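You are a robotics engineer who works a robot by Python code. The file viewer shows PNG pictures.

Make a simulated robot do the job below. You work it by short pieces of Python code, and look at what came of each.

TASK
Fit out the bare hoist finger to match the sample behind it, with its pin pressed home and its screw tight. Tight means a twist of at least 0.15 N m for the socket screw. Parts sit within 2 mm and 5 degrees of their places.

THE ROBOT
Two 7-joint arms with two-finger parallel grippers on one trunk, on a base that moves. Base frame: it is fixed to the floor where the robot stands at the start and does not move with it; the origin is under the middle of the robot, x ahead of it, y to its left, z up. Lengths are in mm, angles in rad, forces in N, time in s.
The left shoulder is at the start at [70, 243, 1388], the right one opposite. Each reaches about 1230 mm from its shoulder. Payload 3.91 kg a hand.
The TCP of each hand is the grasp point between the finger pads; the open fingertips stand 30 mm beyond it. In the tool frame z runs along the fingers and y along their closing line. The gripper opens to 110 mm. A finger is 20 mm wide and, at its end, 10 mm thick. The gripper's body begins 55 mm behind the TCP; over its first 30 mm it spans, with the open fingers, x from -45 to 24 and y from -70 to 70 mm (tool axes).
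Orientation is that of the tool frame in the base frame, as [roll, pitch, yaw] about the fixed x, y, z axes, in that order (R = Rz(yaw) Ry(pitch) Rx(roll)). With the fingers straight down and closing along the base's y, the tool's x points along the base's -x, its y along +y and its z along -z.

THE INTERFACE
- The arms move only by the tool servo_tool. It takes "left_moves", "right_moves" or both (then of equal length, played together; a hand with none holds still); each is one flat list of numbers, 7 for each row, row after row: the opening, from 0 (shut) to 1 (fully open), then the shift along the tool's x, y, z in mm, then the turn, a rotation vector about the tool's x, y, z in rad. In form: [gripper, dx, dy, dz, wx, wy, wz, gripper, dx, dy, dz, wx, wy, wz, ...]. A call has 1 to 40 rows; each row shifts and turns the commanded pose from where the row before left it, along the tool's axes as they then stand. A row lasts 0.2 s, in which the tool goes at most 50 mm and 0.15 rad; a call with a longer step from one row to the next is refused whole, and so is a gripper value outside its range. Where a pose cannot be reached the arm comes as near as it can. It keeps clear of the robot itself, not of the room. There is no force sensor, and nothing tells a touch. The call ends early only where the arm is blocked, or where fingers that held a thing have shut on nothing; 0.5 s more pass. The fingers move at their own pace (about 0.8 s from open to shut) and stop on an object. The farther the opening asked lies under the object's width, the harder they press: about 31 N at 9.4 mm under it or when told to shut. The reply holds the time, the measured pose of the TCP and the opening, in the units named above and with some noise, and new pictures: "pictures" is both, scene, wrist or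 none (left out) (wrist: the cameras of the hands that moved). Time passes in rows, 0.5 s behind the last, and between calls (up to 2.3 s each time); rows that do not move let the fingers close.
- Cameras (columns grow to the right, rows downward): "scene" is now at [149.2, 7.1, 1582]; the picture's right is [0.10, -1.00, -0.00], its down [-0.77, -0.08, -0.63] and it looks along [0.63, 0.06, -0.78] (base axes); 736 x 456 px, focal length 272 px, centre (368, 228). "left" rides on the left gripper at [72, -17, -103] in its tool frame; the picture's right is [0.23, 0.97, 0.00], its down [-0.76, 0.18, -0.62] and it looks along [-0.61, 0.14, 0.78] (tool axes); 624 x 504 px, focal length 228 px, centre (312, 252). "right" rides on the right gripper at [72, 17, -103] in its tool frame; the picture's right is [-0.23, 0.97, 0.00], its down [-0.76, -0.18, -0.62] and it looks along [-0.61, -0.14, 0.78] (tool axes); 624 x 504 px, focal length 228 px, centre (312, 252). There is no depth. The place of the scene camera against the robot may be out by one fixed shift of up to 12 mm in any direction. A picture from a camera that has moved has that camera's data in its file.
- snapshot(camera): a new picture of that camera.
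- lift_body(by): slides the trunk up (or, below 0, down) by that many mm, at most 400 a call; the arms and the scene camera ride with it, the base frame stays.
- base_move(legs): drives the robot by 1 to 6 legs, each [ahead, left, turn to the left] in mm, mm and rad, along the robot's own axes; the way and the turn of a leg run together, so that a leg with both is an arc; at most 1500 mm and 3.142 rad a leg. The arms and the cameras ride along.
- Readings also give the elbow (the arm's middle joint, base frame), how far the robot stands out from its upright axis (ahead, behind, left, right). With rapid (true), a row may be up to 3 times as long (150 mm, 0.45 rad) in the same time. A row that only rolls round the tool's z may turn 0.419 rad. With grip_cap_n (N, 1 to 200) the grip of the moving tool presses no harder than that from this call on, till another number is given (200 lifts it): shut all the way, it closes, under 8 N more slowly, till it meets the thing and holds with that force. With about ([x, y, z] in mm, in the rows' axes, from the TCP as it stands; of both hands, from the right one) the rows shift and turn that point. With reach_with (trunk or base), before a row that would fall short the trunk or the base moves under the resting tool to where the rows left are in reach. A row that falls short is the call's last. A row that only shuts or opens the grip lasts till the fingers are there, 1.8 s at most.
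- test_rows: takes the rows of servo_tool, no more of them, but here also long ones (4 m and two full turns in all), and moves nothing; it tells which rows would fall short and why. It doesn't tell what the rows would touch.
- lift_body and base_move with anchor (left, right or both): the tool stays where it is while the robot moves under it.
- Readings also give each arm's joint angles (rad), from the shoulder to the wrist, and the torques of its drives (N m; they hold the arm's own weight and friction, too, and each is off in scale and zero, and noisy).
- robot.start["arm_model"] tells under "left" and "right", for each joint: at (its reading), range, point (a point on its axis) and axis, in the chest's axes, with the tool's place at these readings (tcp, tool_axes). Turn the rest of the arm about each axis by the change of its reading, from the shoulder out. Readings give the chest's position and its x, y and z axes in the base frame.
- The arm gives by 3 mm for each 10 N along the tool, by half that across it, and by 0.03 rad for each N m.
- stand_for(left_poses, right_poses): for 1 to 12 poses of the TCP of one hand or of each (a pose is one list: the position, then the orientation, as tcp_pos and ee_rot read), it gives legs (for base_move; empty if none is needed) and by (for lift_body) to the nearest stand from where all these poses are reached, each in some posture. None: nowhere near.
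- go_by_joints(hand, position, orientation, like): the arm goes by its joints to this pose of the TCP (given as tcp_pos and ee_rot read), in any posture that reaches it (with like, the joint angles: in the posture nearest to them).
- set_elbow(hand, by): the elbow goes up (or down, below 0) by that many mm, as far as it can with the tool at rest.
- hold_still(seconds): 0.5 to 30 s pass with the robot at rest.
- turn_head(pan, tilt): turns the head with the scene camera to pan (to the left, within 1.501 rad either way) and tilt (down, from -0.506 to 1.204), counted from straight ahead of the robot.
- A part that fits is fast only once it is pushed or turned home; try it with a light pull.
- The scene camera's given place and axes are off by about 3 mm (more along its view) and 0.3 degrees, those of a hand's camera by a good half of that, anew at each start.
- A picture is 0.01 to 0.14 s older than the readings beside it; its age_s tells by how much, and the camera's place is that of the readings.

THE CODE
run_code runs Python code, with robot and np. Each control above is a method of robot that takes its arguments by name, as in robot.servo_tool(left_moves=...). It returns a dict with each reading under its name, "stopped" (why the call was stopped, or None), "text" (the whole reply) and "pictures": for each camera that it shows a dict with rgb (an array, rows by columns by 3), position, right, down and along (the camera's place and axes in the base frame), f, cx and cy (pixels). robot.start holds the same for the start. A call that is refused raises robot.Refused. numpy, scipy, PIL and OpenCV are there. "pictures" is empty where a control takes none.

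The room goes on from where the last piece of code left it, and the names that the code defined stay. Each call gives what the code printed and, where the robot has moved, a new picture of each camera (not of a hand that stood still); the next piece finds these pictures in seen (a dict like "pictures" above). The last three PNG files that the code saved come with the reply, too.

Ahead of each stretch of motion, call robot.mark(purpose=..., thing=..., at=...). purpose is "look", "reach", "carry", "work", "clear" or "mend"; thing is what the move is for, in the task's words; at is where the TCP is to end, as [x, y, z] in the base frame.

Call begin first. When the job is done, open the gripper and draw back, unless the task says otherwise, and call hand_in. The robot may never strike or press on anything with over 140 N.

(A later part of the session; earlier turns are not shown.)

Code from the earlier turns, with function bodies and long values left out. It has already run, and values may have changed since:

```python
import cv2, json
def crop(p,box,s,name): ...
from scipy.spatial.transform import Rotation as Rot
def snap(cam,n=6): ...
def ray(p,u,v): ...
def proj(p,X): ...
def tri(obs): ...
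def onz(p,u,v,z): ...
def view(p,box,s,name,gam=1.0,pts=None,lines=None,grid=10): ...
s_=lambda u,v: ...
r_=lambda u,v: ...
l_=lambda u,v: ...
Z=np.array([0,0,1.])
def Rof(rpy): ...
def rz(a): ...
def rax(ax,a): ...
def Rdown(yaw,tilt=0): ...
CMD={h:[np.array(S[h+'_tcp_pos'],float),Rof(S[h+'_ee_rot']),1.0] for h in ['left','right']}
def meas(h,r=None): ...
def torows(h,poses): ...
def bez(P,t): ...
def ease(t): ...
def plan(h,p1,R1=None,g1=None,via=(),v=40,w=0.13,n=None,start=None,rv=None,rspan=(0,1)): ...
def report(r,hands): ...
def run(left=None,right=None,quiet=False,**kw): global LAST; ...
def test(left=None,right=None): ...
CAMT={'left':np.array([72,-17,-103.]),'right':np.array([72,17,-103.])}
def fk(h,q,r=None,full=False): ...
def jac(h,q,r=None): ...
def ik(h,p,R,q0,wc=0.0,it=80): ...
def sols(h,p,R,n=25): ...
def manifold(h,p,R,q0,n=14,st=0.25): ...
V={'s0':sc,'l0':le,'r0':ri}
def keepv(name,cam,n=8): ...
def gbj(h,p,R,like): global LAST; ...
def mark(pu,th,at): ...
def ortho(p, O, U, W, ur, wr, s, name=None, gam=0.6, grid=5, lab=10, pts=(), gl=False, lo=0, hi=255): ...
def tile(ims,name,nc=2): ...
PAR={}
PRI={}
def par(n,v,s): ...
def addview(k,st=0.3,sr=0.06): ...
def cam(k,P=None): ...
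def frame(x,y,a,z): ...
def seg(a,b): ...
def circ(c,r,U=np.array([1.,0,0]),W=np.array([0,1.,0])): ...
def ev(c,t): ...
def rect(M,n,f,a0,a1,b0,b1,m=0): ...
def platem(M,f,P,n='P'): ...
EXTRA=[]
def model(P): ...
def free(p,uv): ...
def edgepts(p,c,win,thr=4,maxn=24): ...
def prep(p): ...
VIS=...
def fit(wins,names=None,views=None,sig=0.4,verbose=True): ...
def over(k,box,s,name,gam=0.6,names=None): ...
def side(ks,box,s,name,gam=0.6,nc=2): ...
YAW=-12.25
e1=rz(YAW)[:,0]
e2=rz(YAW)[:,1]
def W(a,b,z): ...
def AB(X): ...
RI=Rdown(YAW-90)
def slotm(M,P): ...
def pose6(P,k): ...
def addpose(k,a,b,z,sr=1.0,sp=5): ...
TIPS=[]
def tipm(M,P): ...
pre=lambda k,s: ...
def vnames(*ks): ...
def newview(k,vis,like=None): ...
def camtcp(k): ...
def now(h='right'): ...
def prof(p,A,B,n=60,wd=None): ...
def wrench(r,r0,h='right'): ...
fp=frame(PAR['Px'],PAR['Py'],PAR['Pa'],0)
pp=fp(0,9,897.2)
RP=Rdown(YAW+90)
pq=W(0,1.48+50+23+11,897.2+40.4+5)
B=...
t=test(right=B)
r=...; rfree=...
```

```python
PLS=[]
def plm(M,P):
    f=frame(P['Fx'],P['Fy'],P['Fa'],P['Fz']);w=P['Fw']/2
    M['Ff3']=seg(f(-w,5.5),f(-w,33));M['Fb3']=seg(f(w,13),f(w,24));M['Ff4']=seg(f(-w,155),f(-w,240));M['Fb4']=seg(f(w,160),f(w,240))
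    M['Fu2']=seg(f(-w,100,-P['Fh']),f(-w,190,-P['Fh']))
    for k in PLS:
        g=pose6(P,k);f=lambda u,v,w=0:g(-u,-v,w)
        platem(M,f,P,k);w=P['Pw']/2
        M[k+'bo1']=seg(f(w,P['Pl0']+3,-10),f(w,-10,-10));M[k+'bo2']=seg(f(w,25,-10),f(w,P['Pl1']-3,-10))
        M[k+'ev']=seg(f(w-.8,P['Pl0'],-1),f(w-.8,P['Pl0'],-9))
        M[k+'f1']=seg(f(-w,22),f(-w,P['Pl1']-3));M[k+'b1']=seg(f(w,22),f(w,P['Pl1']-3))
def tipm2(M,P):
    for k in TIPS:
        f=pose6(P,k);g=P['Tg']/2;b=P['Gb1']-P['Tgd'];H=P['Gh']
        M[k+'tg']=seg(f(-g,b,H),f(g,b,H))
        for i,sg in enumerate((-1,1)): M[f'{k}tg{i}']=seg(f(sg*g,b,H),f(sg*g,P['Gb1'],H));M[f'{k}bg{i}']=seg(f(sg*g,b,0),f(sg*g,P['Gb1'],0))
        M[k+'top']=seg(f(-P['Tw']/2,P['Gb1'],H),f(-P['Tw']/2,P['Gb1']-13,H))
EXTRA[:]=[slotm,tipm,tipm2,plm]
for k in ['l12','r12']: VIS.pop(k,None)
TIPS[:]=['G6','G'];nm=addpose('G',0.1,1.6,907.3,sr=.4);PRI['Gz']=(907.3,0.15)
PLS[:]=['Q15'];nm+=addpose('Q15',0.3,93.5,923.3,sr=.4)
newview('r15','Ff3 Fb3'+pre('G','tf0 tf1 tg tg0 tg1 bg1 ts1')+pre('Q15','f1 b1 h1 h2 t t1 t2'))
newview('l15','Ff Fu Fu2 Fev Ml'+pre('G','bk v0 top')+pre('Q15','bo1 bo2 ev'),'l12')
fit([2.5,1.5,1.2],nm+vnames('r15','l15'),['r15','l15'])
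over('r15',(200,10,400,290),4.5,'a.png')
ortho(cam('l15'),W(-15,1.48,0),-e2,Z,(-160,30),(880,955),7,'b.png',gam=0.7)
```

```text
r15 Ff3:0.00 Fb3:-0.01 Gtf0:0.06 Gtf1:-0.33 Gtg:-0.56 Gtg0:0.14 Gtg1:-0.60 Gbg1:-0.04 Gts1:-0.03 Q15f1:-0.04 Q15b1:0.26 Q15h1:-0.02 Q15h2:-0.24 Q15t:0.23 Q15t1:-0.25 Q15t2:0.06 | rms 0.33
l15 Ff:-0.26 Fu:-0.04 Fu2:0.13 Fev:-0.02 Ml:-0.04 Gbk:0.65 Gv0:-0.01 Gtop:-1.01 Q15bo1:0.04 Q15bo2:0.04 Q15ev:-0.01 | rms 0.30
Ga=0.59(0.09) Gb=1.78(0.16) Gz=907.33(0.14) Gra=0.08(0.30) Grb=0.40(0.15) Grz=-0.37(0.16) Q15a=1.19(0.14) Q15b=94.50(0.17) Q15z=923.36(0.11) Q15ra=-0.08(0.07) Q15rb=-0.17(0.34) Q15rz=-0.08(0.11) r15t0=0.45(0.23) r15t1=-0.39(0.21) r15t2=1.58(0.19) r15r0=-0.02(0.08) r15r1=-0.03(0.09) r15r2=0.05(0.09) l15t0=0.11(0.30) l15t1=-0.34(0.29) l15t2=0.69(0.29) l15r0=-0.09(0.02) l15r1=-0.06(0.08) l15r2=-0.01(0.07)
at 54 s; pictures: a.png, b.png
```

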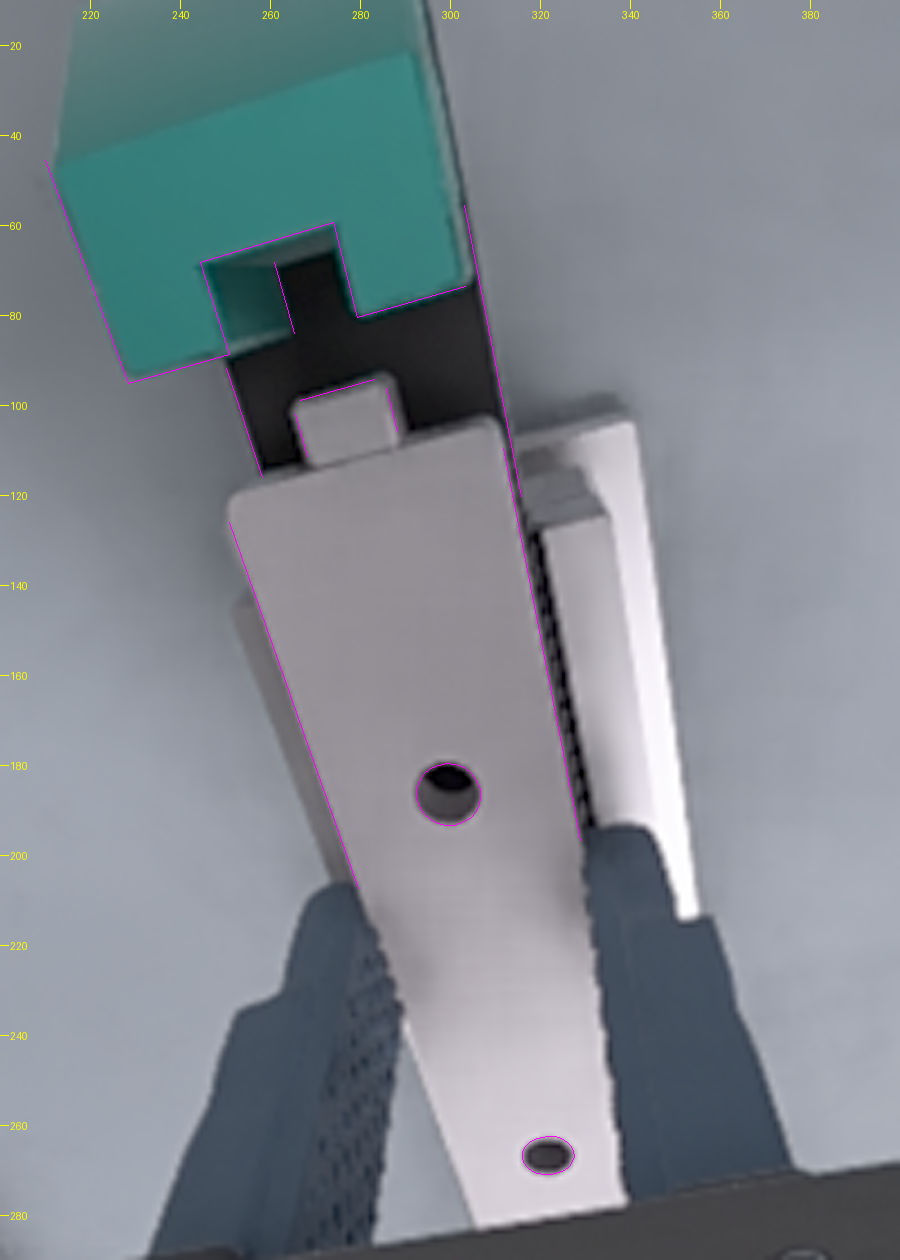

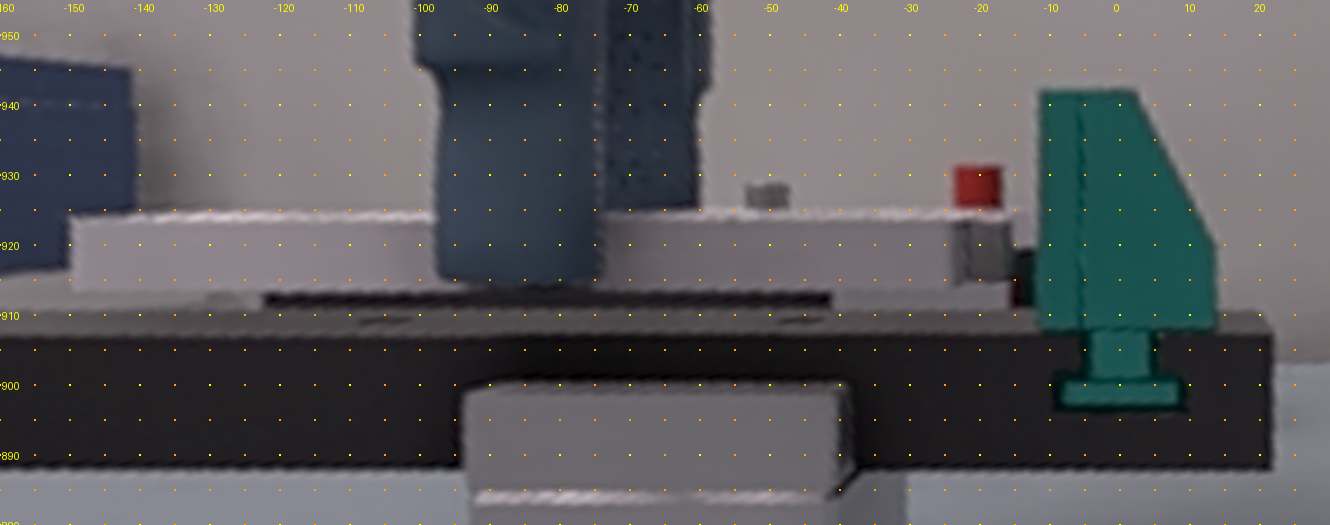

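```python
def rel(da,db,dz,h='right'): return CMD[h][0]+da*e1+db*e2+dz*Z
B=plan('right',rel(-0.9,-10.5,-4.5),via=[rel(-1,-4,-4)],n=4)
r=run(right=B);print(wrench(r,rfree));keepv('r16','right');keepv('l16','left')
for k in ['l15','r15']: VIS.pop(k,None)
def platefit(i,a,b,z):
    PLS[:]=['Q'];nm=addpose('Q',a,b,z,sr=.4)+['Ga','Gb','Gra','Grb','Grz']
    newview(f'r{i}','Ff3 Ff0'+pre('G','tf0 tf1 tg tg0 tg1 ts1')+pre('Q','f1 b1 h1 h2'),'r15')
    newview(f'l{i}','Ff Fu Fu2 Fev Ml'+pre('G','bk top')+pre('Q','bo1 bo2 ev'),'l15')
    fit([2,1.5,1.2],nm+vnames(f'r{i}',f'l{i}'),[f'r{i}',f'l{i}'])
    over(f'r{i}',(200,10,400,290),4.5,'a.png')
    ortho(cam(f'l{i}'),W(-15,1.48,0),-e2,Z,(-160,30),(880,955),7,'b.png',gam=0.7)
platefit(16,.3,84,918.8)
```

```text
right pos [770.8 137.3 938.7] err [0.37 0.34 0.6 ] roterr deg [0.1  0.19 0.03] open 28.9
   q [1.152, 0.733, -1.503, 1.803, 1.211, -1.435, -0.272] tau [60.33, 2.47, 11.25, 9.52, -0.45, -0.78, 0.61] elbow [502.5, -279.8, 1213.1]
t 54.6 stopped None
[-1.5  -1.9  -0.47  0.18 -0.37  0.04]
r16 Ff3:0.55 Ff0:-0.14 Gtf0:0.09 Gtf1:-0.09 Gtg:-0.93 Gtg0:-0.02 Gtg1:0.73 Gts1:0.03 Qf1:-0.00 Qb1:0.15 Qh1:-0.06 Qh2:-0.28 | rms 0.42
l16 Ff:-0.44 Fu:-0.04 Fu2:0.09 Fev:-0.03 Ml:-0.11 Gbk:0.07 Gtop:-0.88 Qbo1:0.00 Qbo2:-0.00 Qev:0.07 | rms 0.29
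Qa=1.06(0.16) Qb=84.11(0.25) Qz=918.69(0.11) Qra=-0.06(0.07) Qrb=-0.15(0.36) Qrz=-0.19(0.12) Ga=0.81(0.23) Gb=1.34(0.17) Gra=-0.15(0.36) Grb=0.34(0.37) Grz=0.03(0.16) r16t0=0.48(0.23) r16t1=-0.62(0.27) r16t2=-0.59(0.25) r16r0=-0.05(0.08) r16r1=-0.02(0.10) r16r2=0.09(0.08) l16t0=0.89(0.33) l16t1=-0.45(0.30) l16t2=0.55(0.30) l16r0=-0.12(0.02) l16r1=-0.05(0.08) l16r2=-0.06(0.07)
at 55 s; pictures: scene, right, a.png, b.png
```

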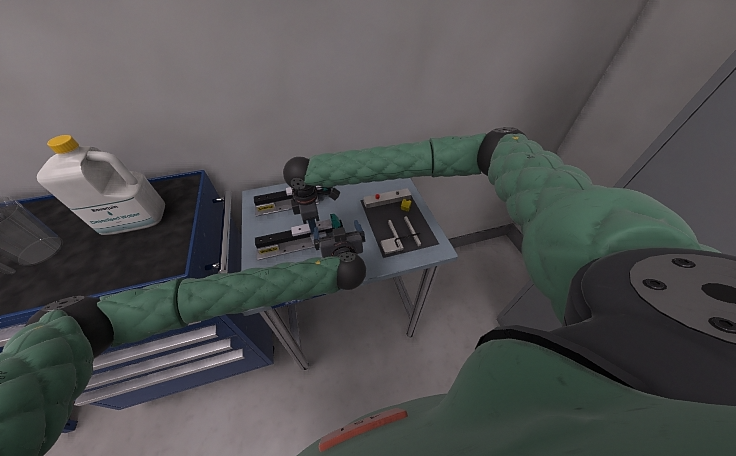

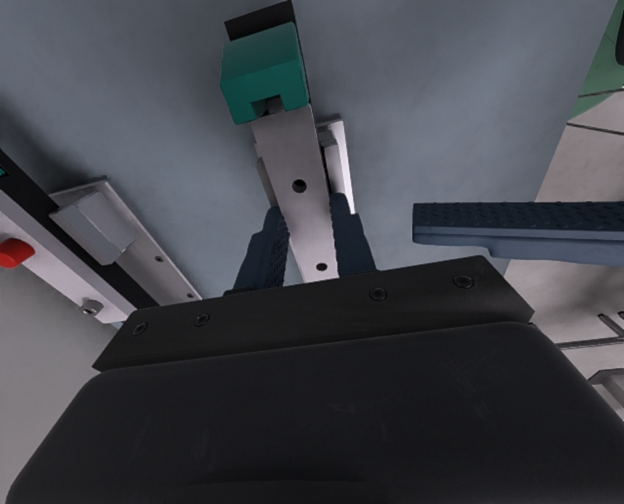

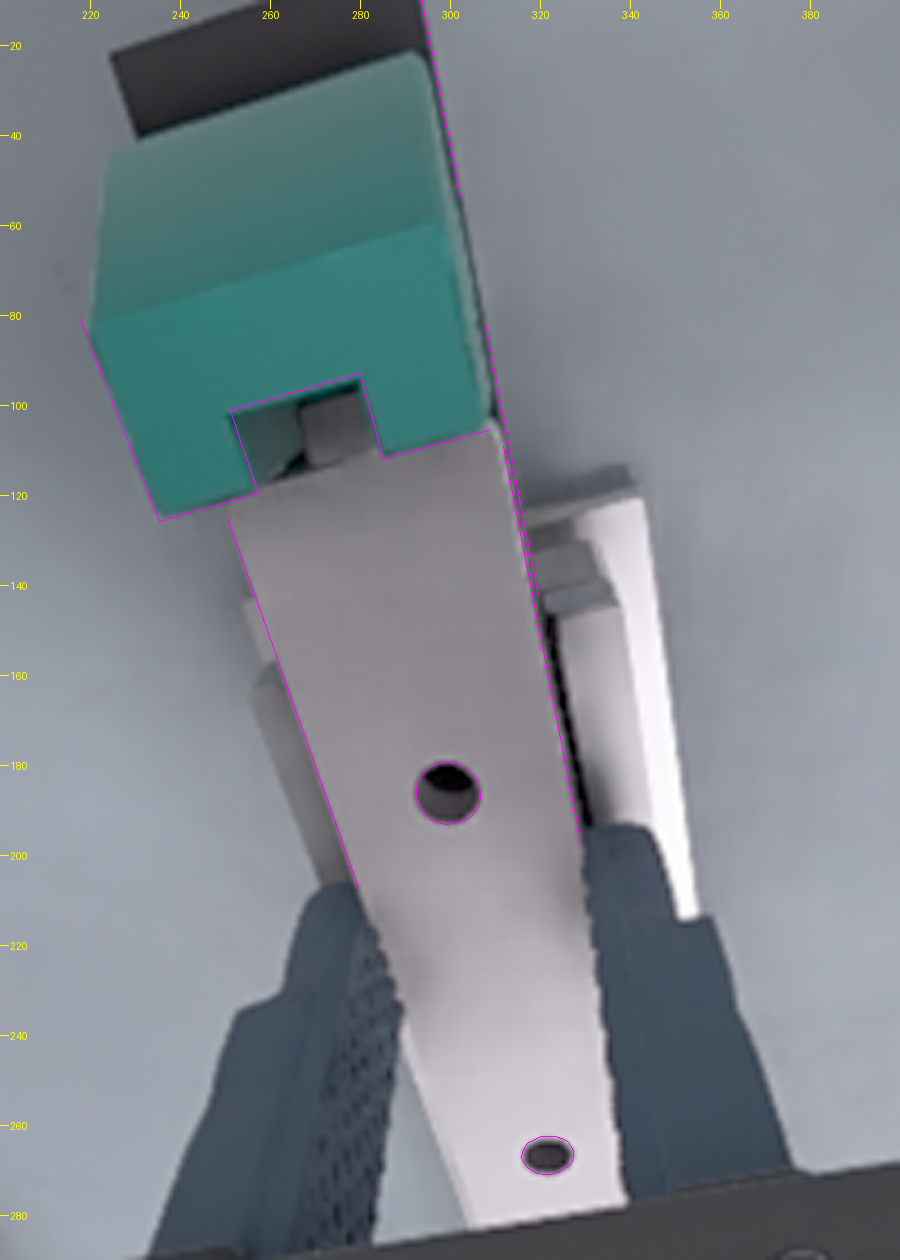

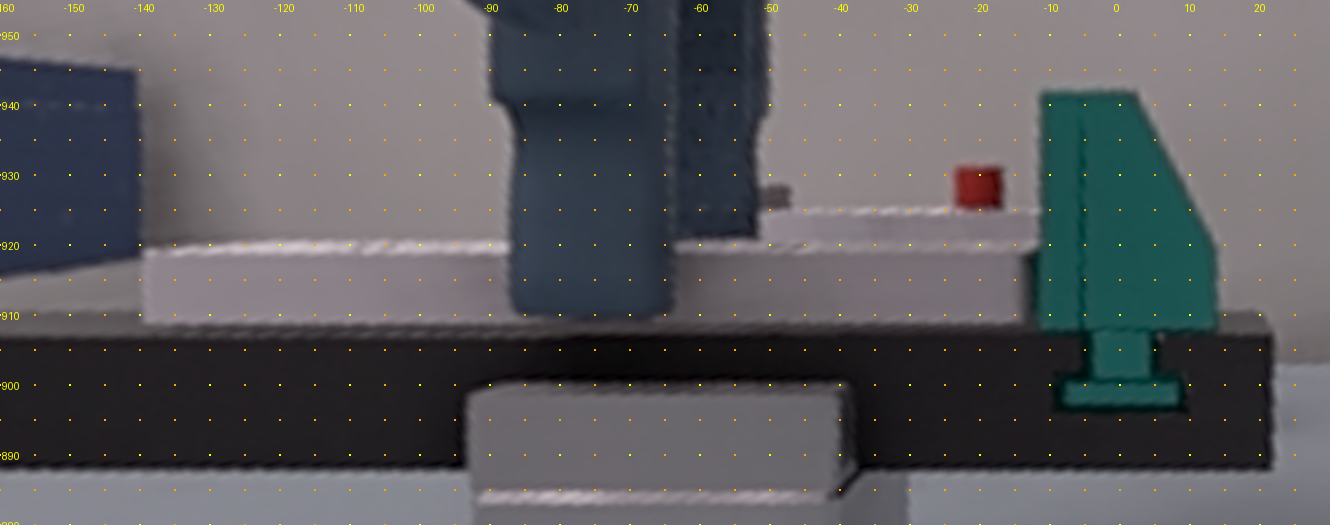

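```python
def fm2(M,P):
    f=frame(P['Fx'],P['Fy'],P['Fa'],P['Fz']);w=P['Fw']/2
    M['Fb00']=seg(f(w,-22),f(w,-15))
EXTRA.append(fm2)
def platefit(i,a,b,z):
    PLS[:]=['Q'];nm=addpose('Q',a,b,z,sr=.4)+['Ga','Gb','Gra','Grb','Grz','Tg','Tgd','Gh']
    newview(f'r{i}','Fu Fb00 Fe'+pre('G','tf0 tf1 tg tg0 tg1')+pre('Q','f1 b1 h1 h2'),'r15')
    newview(f'l{i}','Fu Fu2 Fev Ml'+pre('G','bk top')+pre('Q','bo1 bo2 ev'),'l15')
    fit([2,1.5,1.2],nm+vnames(f'r{i}',f'l{i}'),[f'r{i}',f'l{i}'])
    over(f'r{i}',(200,0,400,290),4.5,'a.png')
    ortho(cam(f'l{i}'),W(-15,1.48,0),-e2,Z,(-160,30),(880,955),7,'b.png',gam=0.7)
    print(AB(cam(f'r{i}')['position']))
    del VIS[f'r{i}'],VIS[f'l{i}']
platefit(16,.7,84,918.8)
```

```text
r16 Fu:0.16 Fb00:-0.15 Fe:0.03 Gtf0:0.02 Gtf1:0.02 Gtg:0.01 Gtg0:0.01 Gtg1:-0.05 Qf1:-0.01 Qb1:0.17 Qh1:-0.06 Qh2:-0.28 | rms 0.29
l16 Fu:-0.03 Fu2:0.04 Fev:0.03 Ml:-0.00 Gbk:0.22 Gtop:0.01 Qbo1:0.01 Qbo2:-0.02 Qev:0.03 | rms 0.13
Qa=0.77(0.16) Qb=84.65(0.15) Qz=918.81(0.12) Qra=-0.06(0.07) Qrb=-0.19(0.36) Qrz=-0.16(0.11) Ga=0.78(0.24) Gb=1.50(0.16) Gra=-0.56(0.28) Grb=0.02(0.40) Grz=0.04(0.16) Tg=11.66(0.11) Tgd=5.86(0.04) Gh=35.03(0.17) r16t0=0.48(0.24) r16t1=-0.11(0.22) r16t2=-0.43(0.23) r16r0=-0.02(0.08) r16r1=0.04(0.09) r16r2=0.13(0.08) l16t0=0.16(0.29) l16t1=-0.30(0.29) l16t2=0.79(0.30) l16r0=-0.12(0.03) l16r1=-0.04(0.08) l16r2=-0.02(0.07)
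[ -17.88    2.85 1044.23]
at 55 s; pictures: a.png, b.png
```

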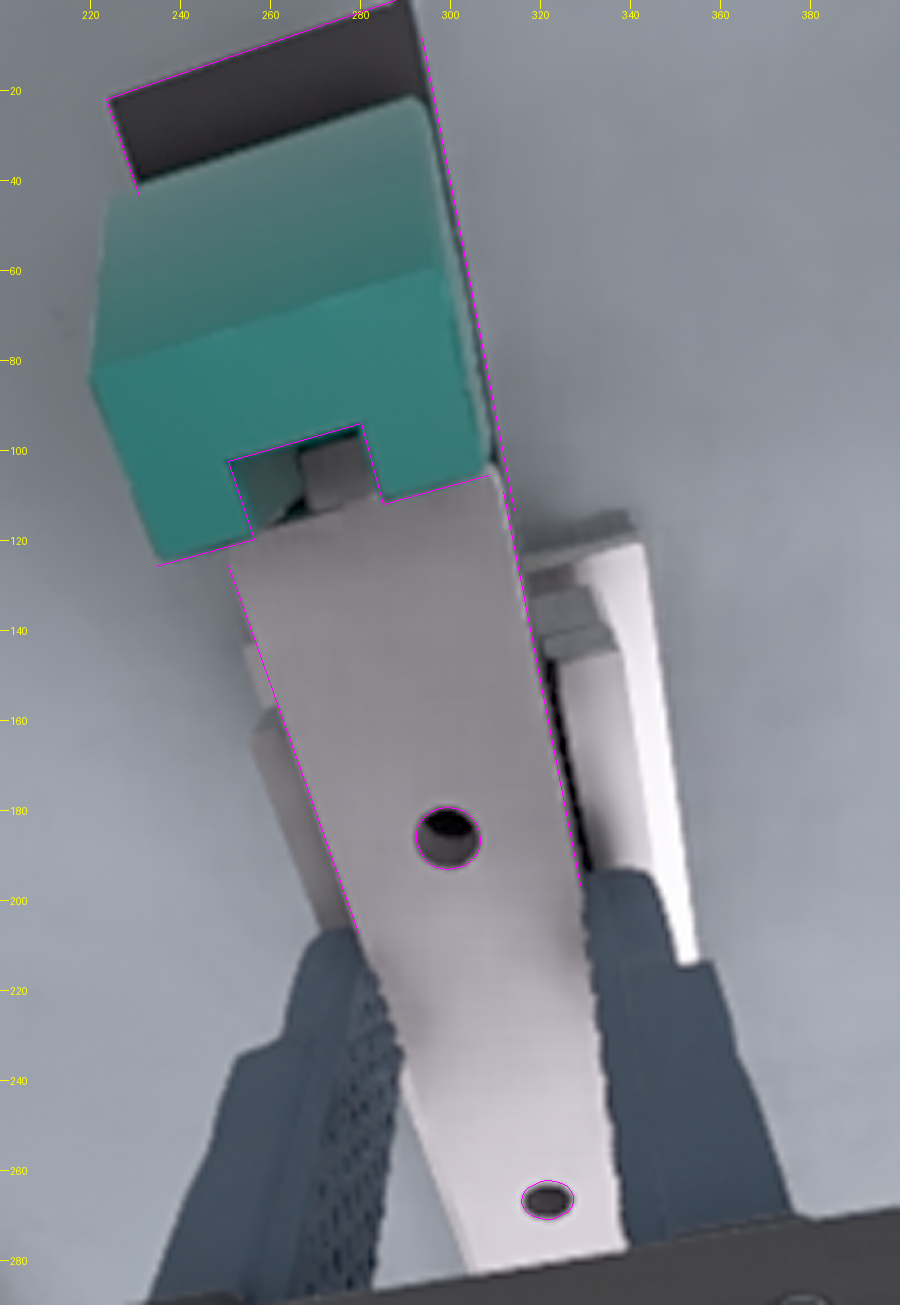

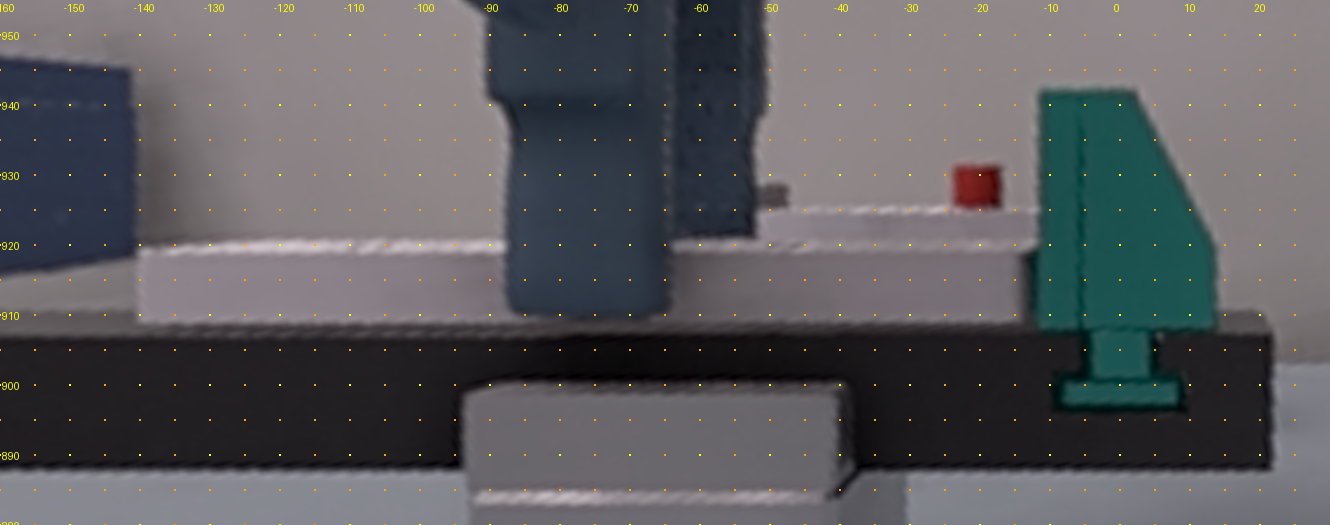

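```python
RP2=rz(0.12)@RP
r=run(right=[[rel(-0.7,-1.2,-0.5),RP2,0],[rel(-0.7,-1.2,-1.6),RP2,0]]);print(wrench(r,rfree));keepv('r17','right');keepv('l17','left')
platefit(17,.2,83.5,917.5)
```

```text
right pos [770.1 135.  937.8] err [ 0.61 -0.94  1.3 ] roterr deg [ 0.21  0.16 -0.09] open 28.9
   q [1.148, 0.737, -1.503, 1.805, 1.21, -1.433, -0.274] tau [59.99, 1.46, 10.67, 8.84, -0.37, -0.84, 0.69] elbow [496.3, -279.7, 1216.7]
t 55.3 stopped None
[ 0.23  0.42 -2.07 -0.3   0.04 -0.04]
r17 Fu:0.00 Fe:0.04 Gtf0:0.03 Gtf1:0.06 Gtg:-0.01 Gtg1:-0.17 Qf1:0.05 Qb1:0.06 Qh1:-0.11 Qh2:-0.39 | rms 0.23
l17 Fu:-0.05 Fu2:0.03 Fev:0.06 Ml:0.06 Gbk:0.07 Gtop:0.01 Qbo1:-0.01 Qbo2:-0.01 Qev:-0.05 | rms 0.09
Qa=-1.42(0.16) Qb=82.96(0.17) Qz=917.54(0.12) Qra=-0.07(0.06) Qrb=0.13(0.37) Qrz=-0.26(0.12) Ga=-3.91(3.62) Gb=1.42(0.18) Gra=-0.27(0.32) Grb=-0.08(0.40) Grz=0.77(0.18) Tg=7.61(7.34) Tgd=5.79(0.05) Gh=34.96(0.27) r17t0=0.35(0.26) r17t1=-0.23(0.23) r17t2=-0.17(0.30) r17r0=0.03(0.09) r17r1=-0.01(0.09) r17r2=0.03(0.08) l17t0=-0.62(0.29) l17t1=-0.23(0.29) l17t2=0.89(0.30) l17r0=-0.10(0.03) l17r1=-0.04(0.08) l17r2=0.02(0.07)
[ -19.98    1.55 1042.49]
at 55 s; pictures: scene, a.png, b.png
```

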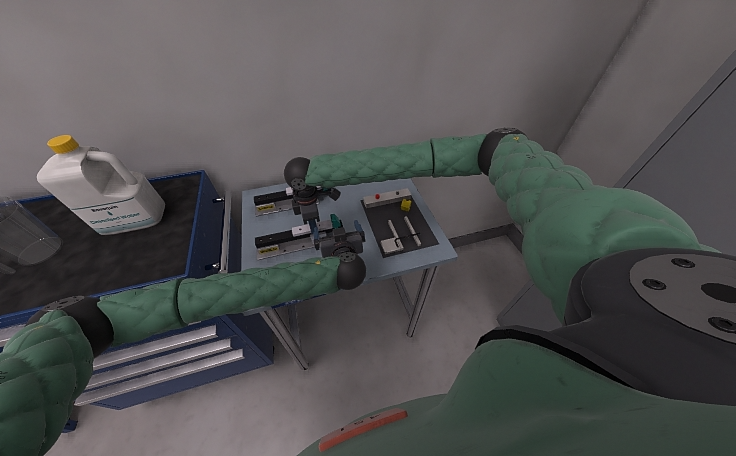

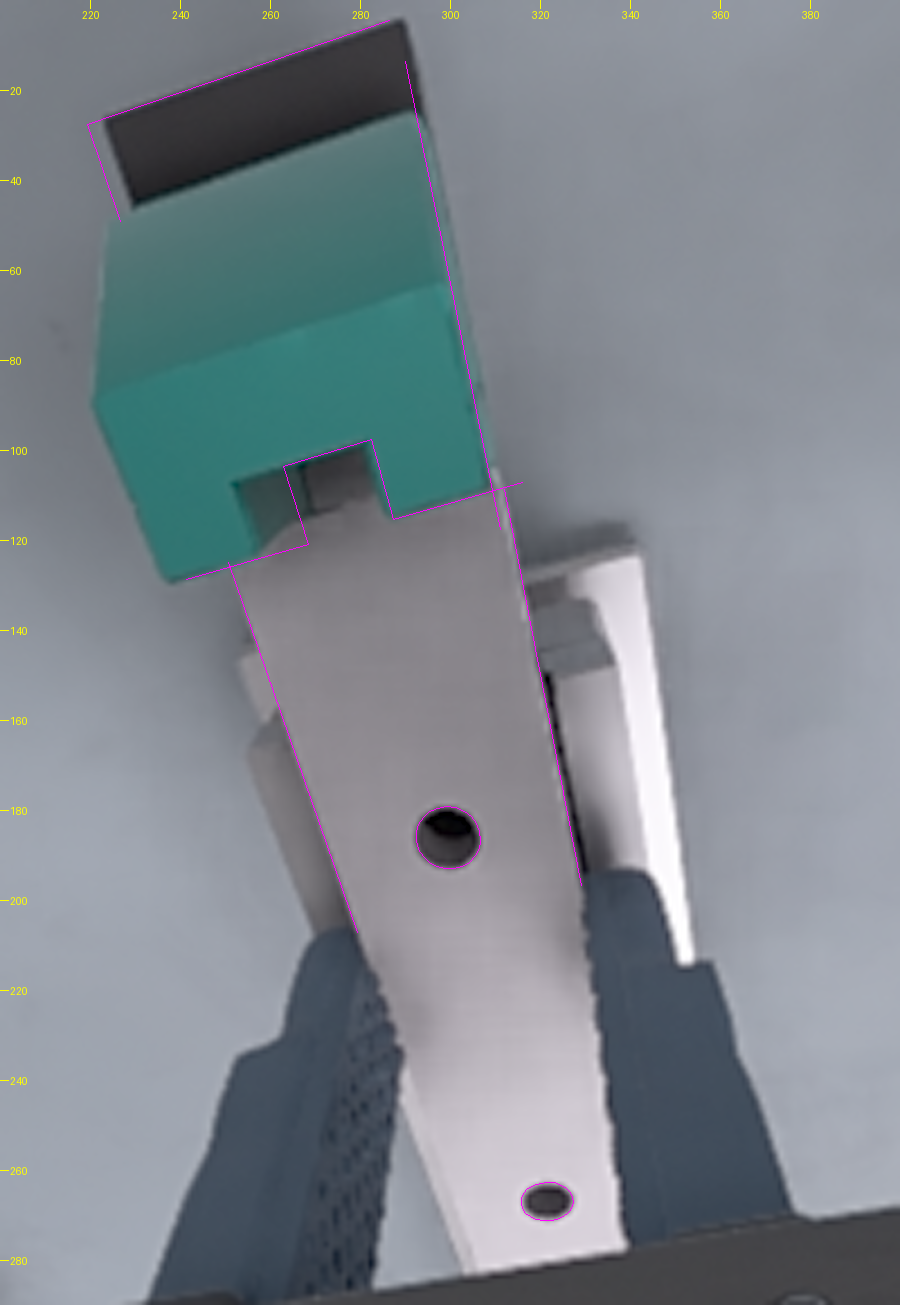

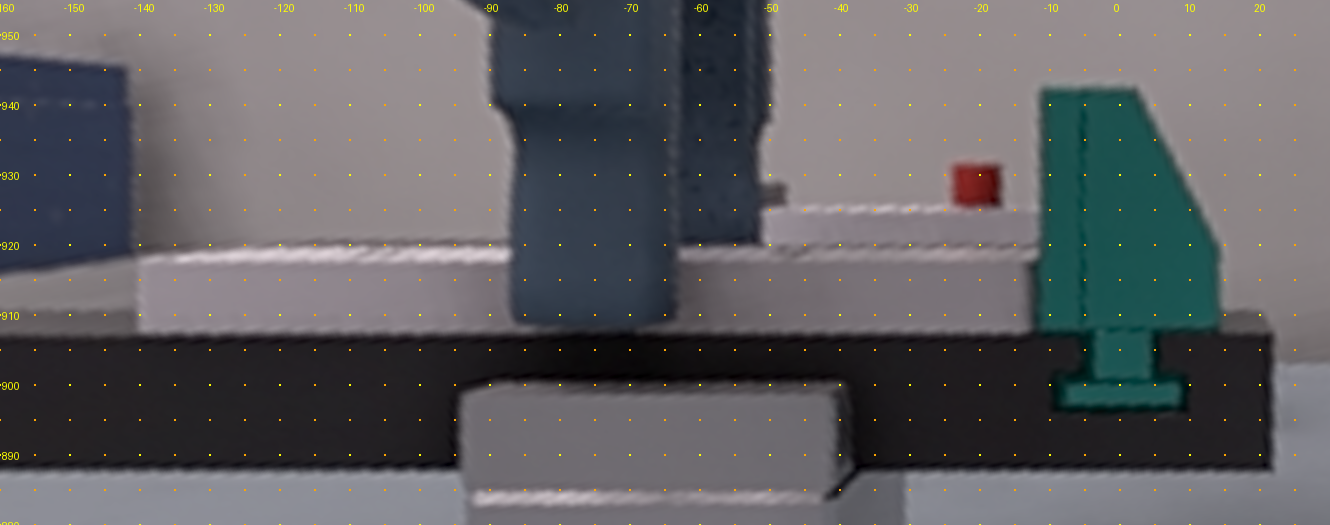

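```python
def fm3(M,P):
    f=frame(P['Fx'],P['Fy'],P['Fa'],P['Fz']);w=P['Fw']/2
    M['Ff00']=seg(f(-w,-22),f(-w,-19))
EXTRA.append(fm3)
PAR.update(Ga=0.1,Tg=11.6,Tgd=5.85,Gh=35,Grz=0)
i=17
PLS[:]=['Q'];nm=addpose('Q',0.1,83.3,917.4,sr=.4)+['Ga','Gb','Gra','Grb','Grz']
newview(f'r{i}','Ff00 Fb00 Fe'+pre('G','tf0 tf1 tg tg0 tg1')+pre('Q','f1 b1 h1 h2'));PAR['r17t0']=1.8;PAR['r17t1']=-.5
newview(f'l{i}','Fu Fu2 Fev Ml'+pre('G','bk top')+pre('Q','bo1 bo2 ev'),'l15')
fit([1.5,1.2],nm+vnames(f'r{i}',f'l{i}'),[f'r{i}',f'l{i}'])
over(f'r{i}',(200,0,400,290),4.5,'a.png')
del VIS['r17'],VIS['l17']
```

```text
r17 Ff00:-0.02 Fb00:0.01 Fe:-0.01 Gtf0:0.11 Gtf1:0.04 Gtg:-0.11 Gtg0:-0.25 Gtg1:0.20 Qf1:0.01 Qb1:0.10 Qh1:-0.11 Qh2:-0.32 | rms 0.22
l17 Fu:-0.04 Fu2:0.03 Fev:0.05 Ml:-0.03 Gbk:0.18 Gtop:0.03 Qbo1:-0.02 Qbo2:-0.00 Qev:0.03 | rms 0.11
Qa=-0.02(0.16) Qb=83.05(0.13) Qz=917.30(0.11) Qra=-0.06(0.06) Qrb=0.04(0.35) Qrz=-0.16(0.12) Ga=0.14(0.21) Gb=1.30(0.16) Gra=-0.55(0.26) Grb=-0.20(0.31) Grz=0.88(0.16) r17t0=1.70(0.23) r17t1=-0.58(0.21) r17t2=-0.23(0.21) r17r0=0.03(0.08) r17r1=-0.05(0.09) r17r2=0.08(0.08) l17t0=0.27(0.26) l17t1=-0.30(0.29) l17t2=0.67(0.29) l17r0=-0.11(0.03) l17r1=-0.04(0.08) l17r2=-0.04(0.07)
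at 55 s; pictures: a.png
```

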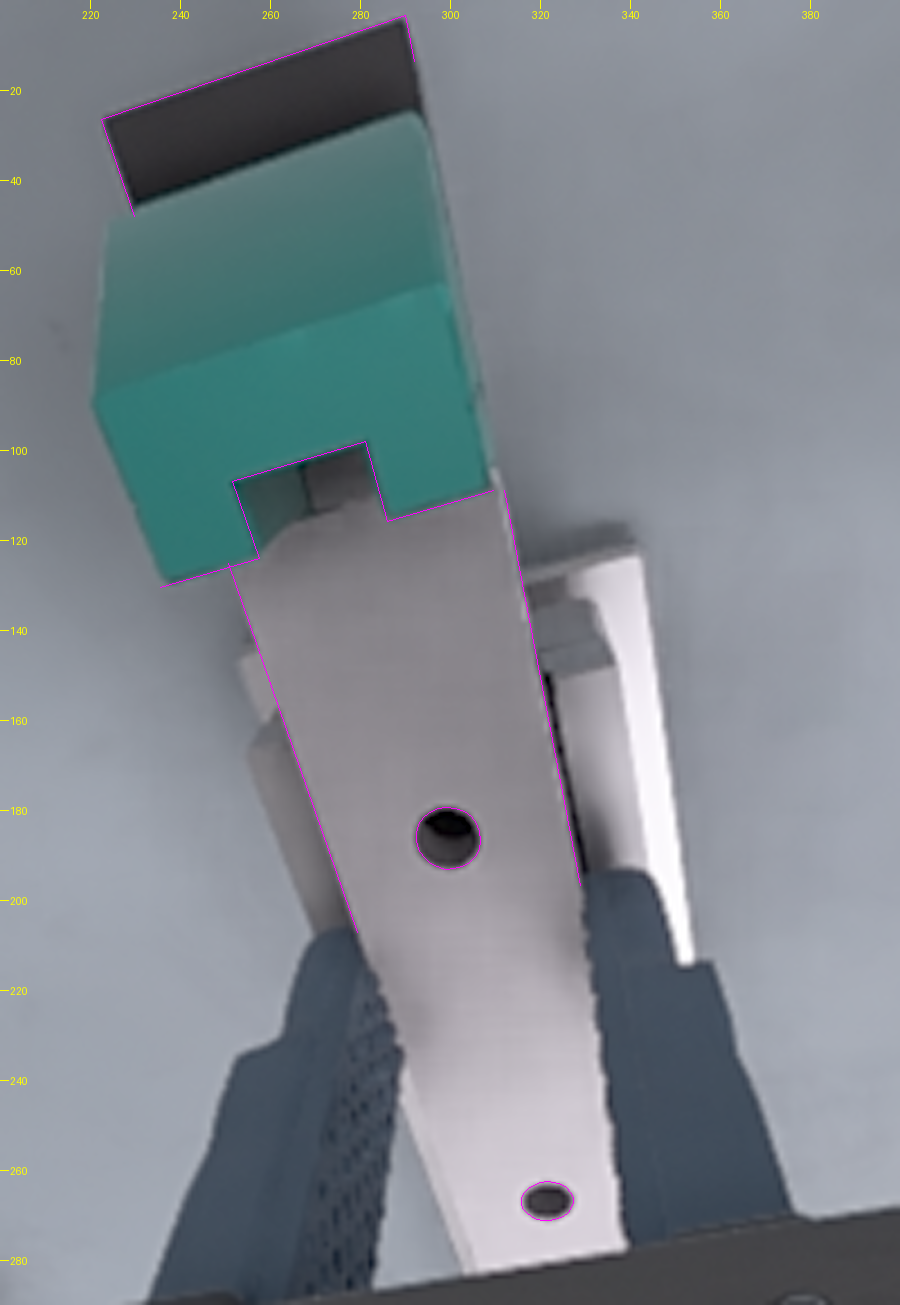

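```python
pin0=tri([(cam('r2'),329,229.7),(cam('r3'),322.7,262),(cam('r13'),580,75)]);print(pin0,AB(pin0[0]))
sc0=tri([(cam('r2'),271.3,244),(cam('r1'),272,221),(cam('r13'),517,215)]);print(sc0,AB(sc0[0]))
pa=AB(pin0[0]).round();sa=AB(sc0[0]).round()
tile([ortho(cam(k),W(pa[0],pa[1],889.7),-e2,e1,(-12,12),(-12,12),13,gam=0.7) for k in ['r2','r3','r13','l0']]+[ortho(cam(k),W(sa[0],sa[1],885.7),-e2,e1,(-12,12),(-12,12),13,gam=0.7) for k in ['r1','r2','r13',V['r14']]],'a.png',4)
print(pa,sa)
```

```text
(array([ 825.12, -136.29,  888.82]), [[0.05, -0.04], [0.32, 0.35], [-1.52, 1.01]]) [ 110.52 -180.45  888.82]
(array([ 807.98, -214.08,  882.72]), [[-0.08, 0.17], [0.24, 0.33], [-1.8, 0.25]]) [ 110.28 -260.11  882.72]
[ 111. -180.  889.] [ 110. -260.  883.]
at 55 s; pictures: a.png
```

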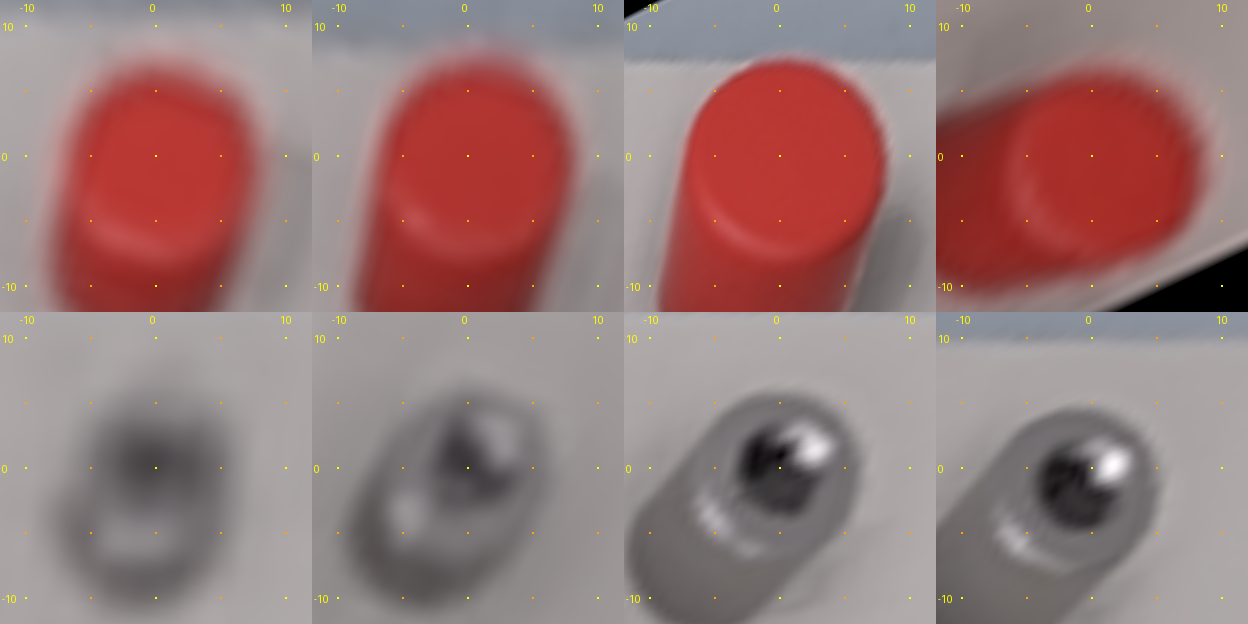

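```python
mark('clear','white plate',rel(0,0,25))
p0=CMD['right'][0]
r=run(right=[[p0,RP2,0.38]],quiet=True)
ppin=W(110.5,-180.5,908.3)
mark('reach','red pin',ppin)
B=plan('right',ppin+15*Z,RP,via=[p0+80*Z,W(60,0,1000),ppin+80*Z],v=42)
for i,x in enumerate(B):
    if i>5: x[2]=0.26
r=run(right=B);rfree=r;keepv('r18','right');keepv('l18','left')
view(V['r18'],(230,130,390,270),7,'a.png',0.7)
```

```text
right pos [ 824.9 -137.9  924.2] err [-0.19 -1.56  0.9 ] roterr deg [ 0.19  0.05 -0.02] open 28.8
   q [1.138, 1.005, -1.464, 1.604, 1.321, -1.314, -0.738] tau [54.07, 8.89, 11.61, 7.98, -0.45, -0.75, 0.65] elbow [398.8, -381.5, 1256.0]
t 59.3 stopped None
at 59 s; pictures: scene, right, a.png
```

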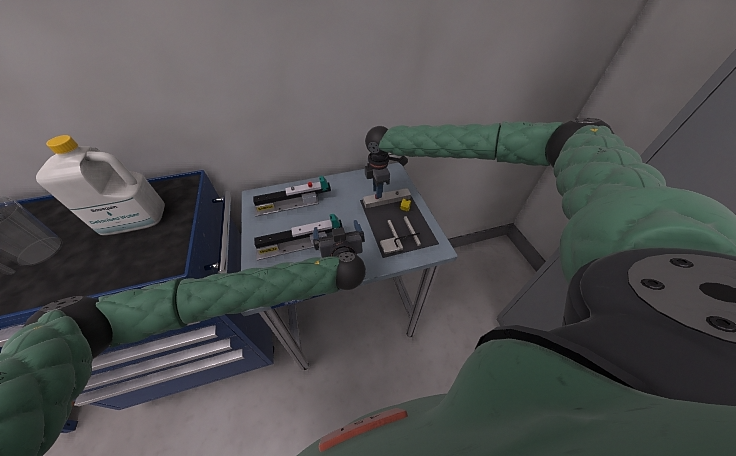

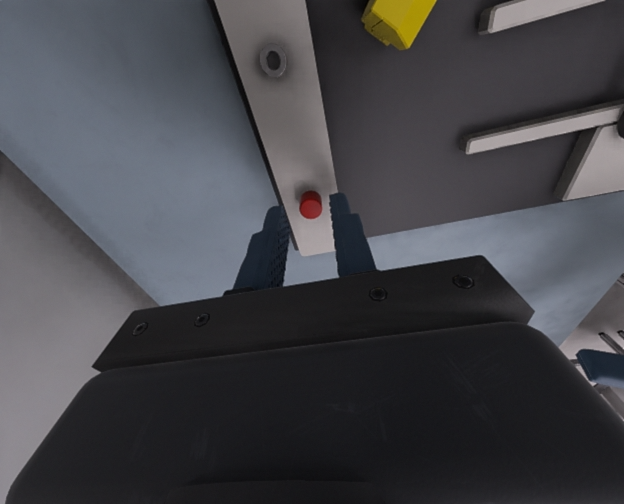

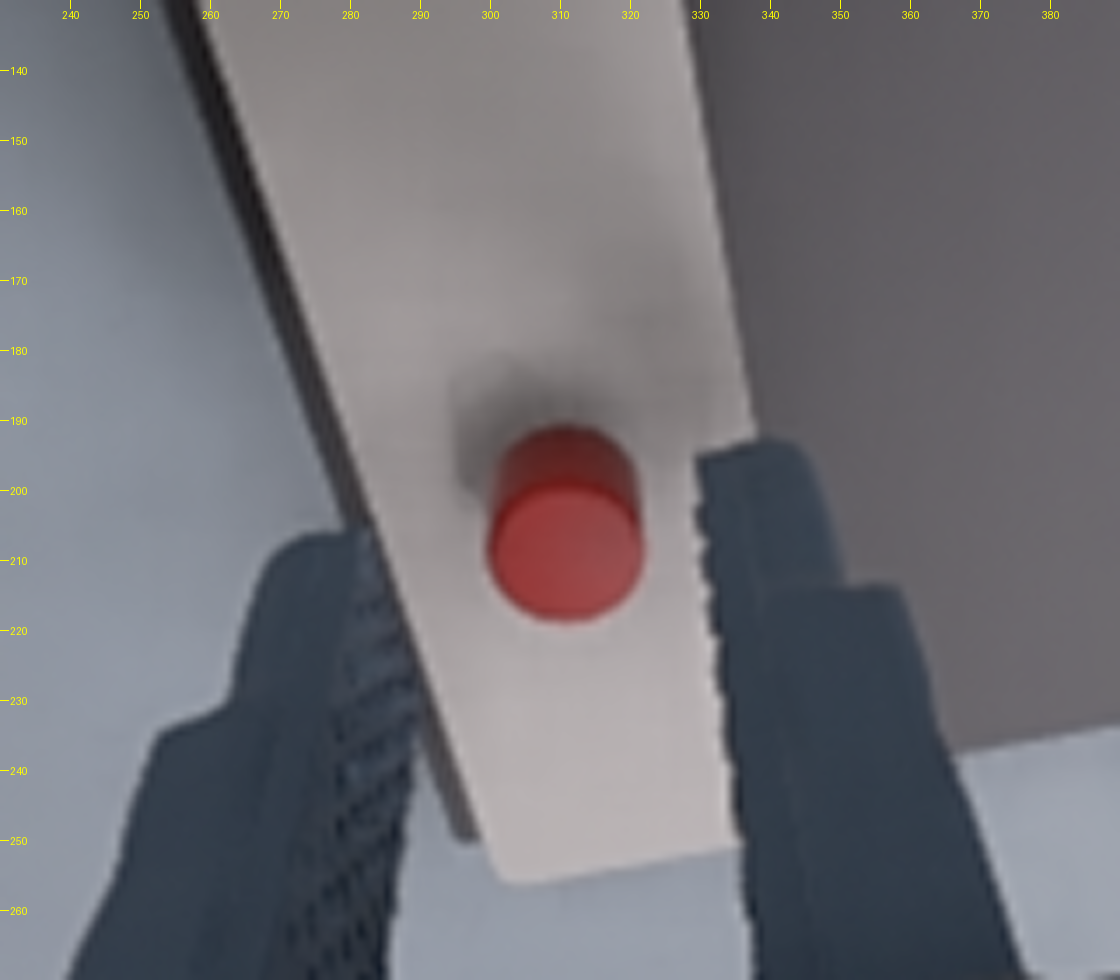

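```python
def toolcam(k):
    p=dict(V[k]);c=p['cam'];sg=1 if c=='right' else -1
    A=np.array([[-0.2272*sg,0.9738,0],[-0.7618,-0.1777*sg,-0.623],[-0.6067,-0.1415*sg,0.7822]]).T
    g=lambda n:np.array([PAR[f'{c}{n}{i}'] for i in range(3)])
    A=cv2.Rodrigues(np.radians(g('r')))[0]@A
    p['right'],p['down'],p['along']=A.T;p['position']=CAMT[c]+g('t');return p
def truetool(k):
    p=cam(k);t=toolcam(k);M=lambda q:np.array([q['right'],q['down'],q['along']]).T
    R=Rot.from_matrix(M(p)@np.linalg.inv(M(t))).as_matrix();return p['position']-R@t['position'],R
for n,v in dict(Na=110.5,Nb=-180.5,Nz=889.7,Nd=14.5,Ca=109.8,Cb=-260,Cz=885.7,Cd=12.6).items(): par(n,v,2)
def arc(c,r,a0,a1,U=None,Wv=None):
    return ('a',c,r*(e1 if U is None else U),r*(e2 if Wv is None else Wv),np.radians(a0),np.radians(a1))
def ev(c,t):
    t=np.asarray(t)[:,None]
    if c[0]=='s': return c[1]+(c[2]-c[1])*t
    a=2*np.pi*t if c[0]=='c' else c[4]+(c[5]-c[4])*t
    return c[1]+c[2]*np.cos(a)+c[3]*np.sin(a)
def pinm(M,P):
    c=W(P['Na'],P['Nb'],P['Nz']);M['N90']=arc(c,P['Nd']/2,-10,160);M['N0']=arc(c,P['Nd']/2,-95,70);M['Nlow']=arc(c-12*Z,P['Nd']/2,180,330)
    c=W(P['Ca'],P['Cb'],P['Cz']);M['C']=circ(c,P['Cd']/2);M['C0']=arc(c,P['Cd']/2,-120,40)
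    f=frame(P['Bx'],P['By'],P['Ma'],P['Bz']);w=P['Bw']/2;l=P['Bl']/2
    M['Bf2']=seg(f(-w,l-175),f(-w,l-55));M['Bb2']=seg(f(w,l-175),f(w,l-55))
EXTRA.append(pinm)
newview('r18','N90 C Bf2 Bb2 Bl Ml');PAR['r18t0']=.5
VIS['r13']+=' N0 C0 Bf Bb';VIS['r2']+=' N0';VIS['r3']+=' N0'
fit([2.5,1.5,1.2],'Na Nb Nz Nd Ca Cb Cz Cd'.split()+vnames('r18','r13'),['r18','r13','r2','r3'])
tp,tR=truetool('r18');print(AB(tp),tR.T@(W(PAR['Na'],PAR['Nb'],PAR['Nz'])-tp))
over('r18',(200,20,420,270),5,'a.png')
```

```text
r18 N90:-0.01 C:0.03 Bf2:0.04 Bb2:-0.01 Bl:-0.00 Ml:-0.79 | rms 0.34
r13 Pf:-0.16 Pb:0.09 Pl1:0.65 Pl2:-0.42 Pt:-0.10 Pt1:0.13 Pt2:-0.02 Ph1:-0.08 Ml:-0.02 N0:0.05 C0:-0.03 Bf:0.03 Bb:-0.18 | rms 0.22
r2 Pf:-0.09 Pb:0.17 Pr:0.01 Pl1:0.20 Pl2:-0.30 Pt:-0.09 Pt1:-0.39 Pt2:-0.09 Ph1:-0.26 Ph2:-0.17 Ml:0.06 Bf:-0.02 Bb:0.03 Bl:-0.01 Fh1:-0.05 Fe:0.09 Feu:0.01 Fevb:0.35 Fb0:0.08 Fs0:-0.06 Fs1:-0.01 Tl:-0.03 Tr:-0.13 Tg:0.26 Tf1:0.03 Tf2:0.06 N0:-0.23 | rms 0.19
r3 Pf:-0.04 Pb:0.03 Pr:-0.02 Pl1:0.12 Pl2:-0.54 Pt:0.02 Pt1:-0.17 Pt2:-0.03 Ph1:0.01 Ph2:0.02 Ml:-0.03 Bf:0.05 Fe:0.05 Feu:0.07 Fevb:0.16 Fev:-0.02 Fb0:0.28 Fs0:-0.17 Tl:-0.38 Tr:0.10 Tb:0.25 Tg:0.48 Tf1:0.37 Tf2:0.05 N0:-0.08 | rms 0.23
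Na=109.82(0.12) Nb=-180.41(0.09) Nz=890.73(0.19) Nd=15.29(0.17) Ca=109.80(0.10) Cb=-260.35(0.18) Cz=885.41(0.21) Cd=12.85(0.11) r18t0=-0.15(0.23) r18t1=-0.64(0.30) r18t2=0.08(0.23) r18r0=-0.13(0.08) r18r1=-0.04(0.09) r18r2=0.07(0.06) r13t0=0.27(0.19) r13t1=-0.07(0.16) r13t2=-0.96(0.11) r13r0=-0.02(0.06) r13r1=-0.10(0.07) r13r2=0.08(0.03)
[ 110.59 -181.74  925.81] [-1.28  0.83 35.08]
at 59 s; pictures: a.png
```

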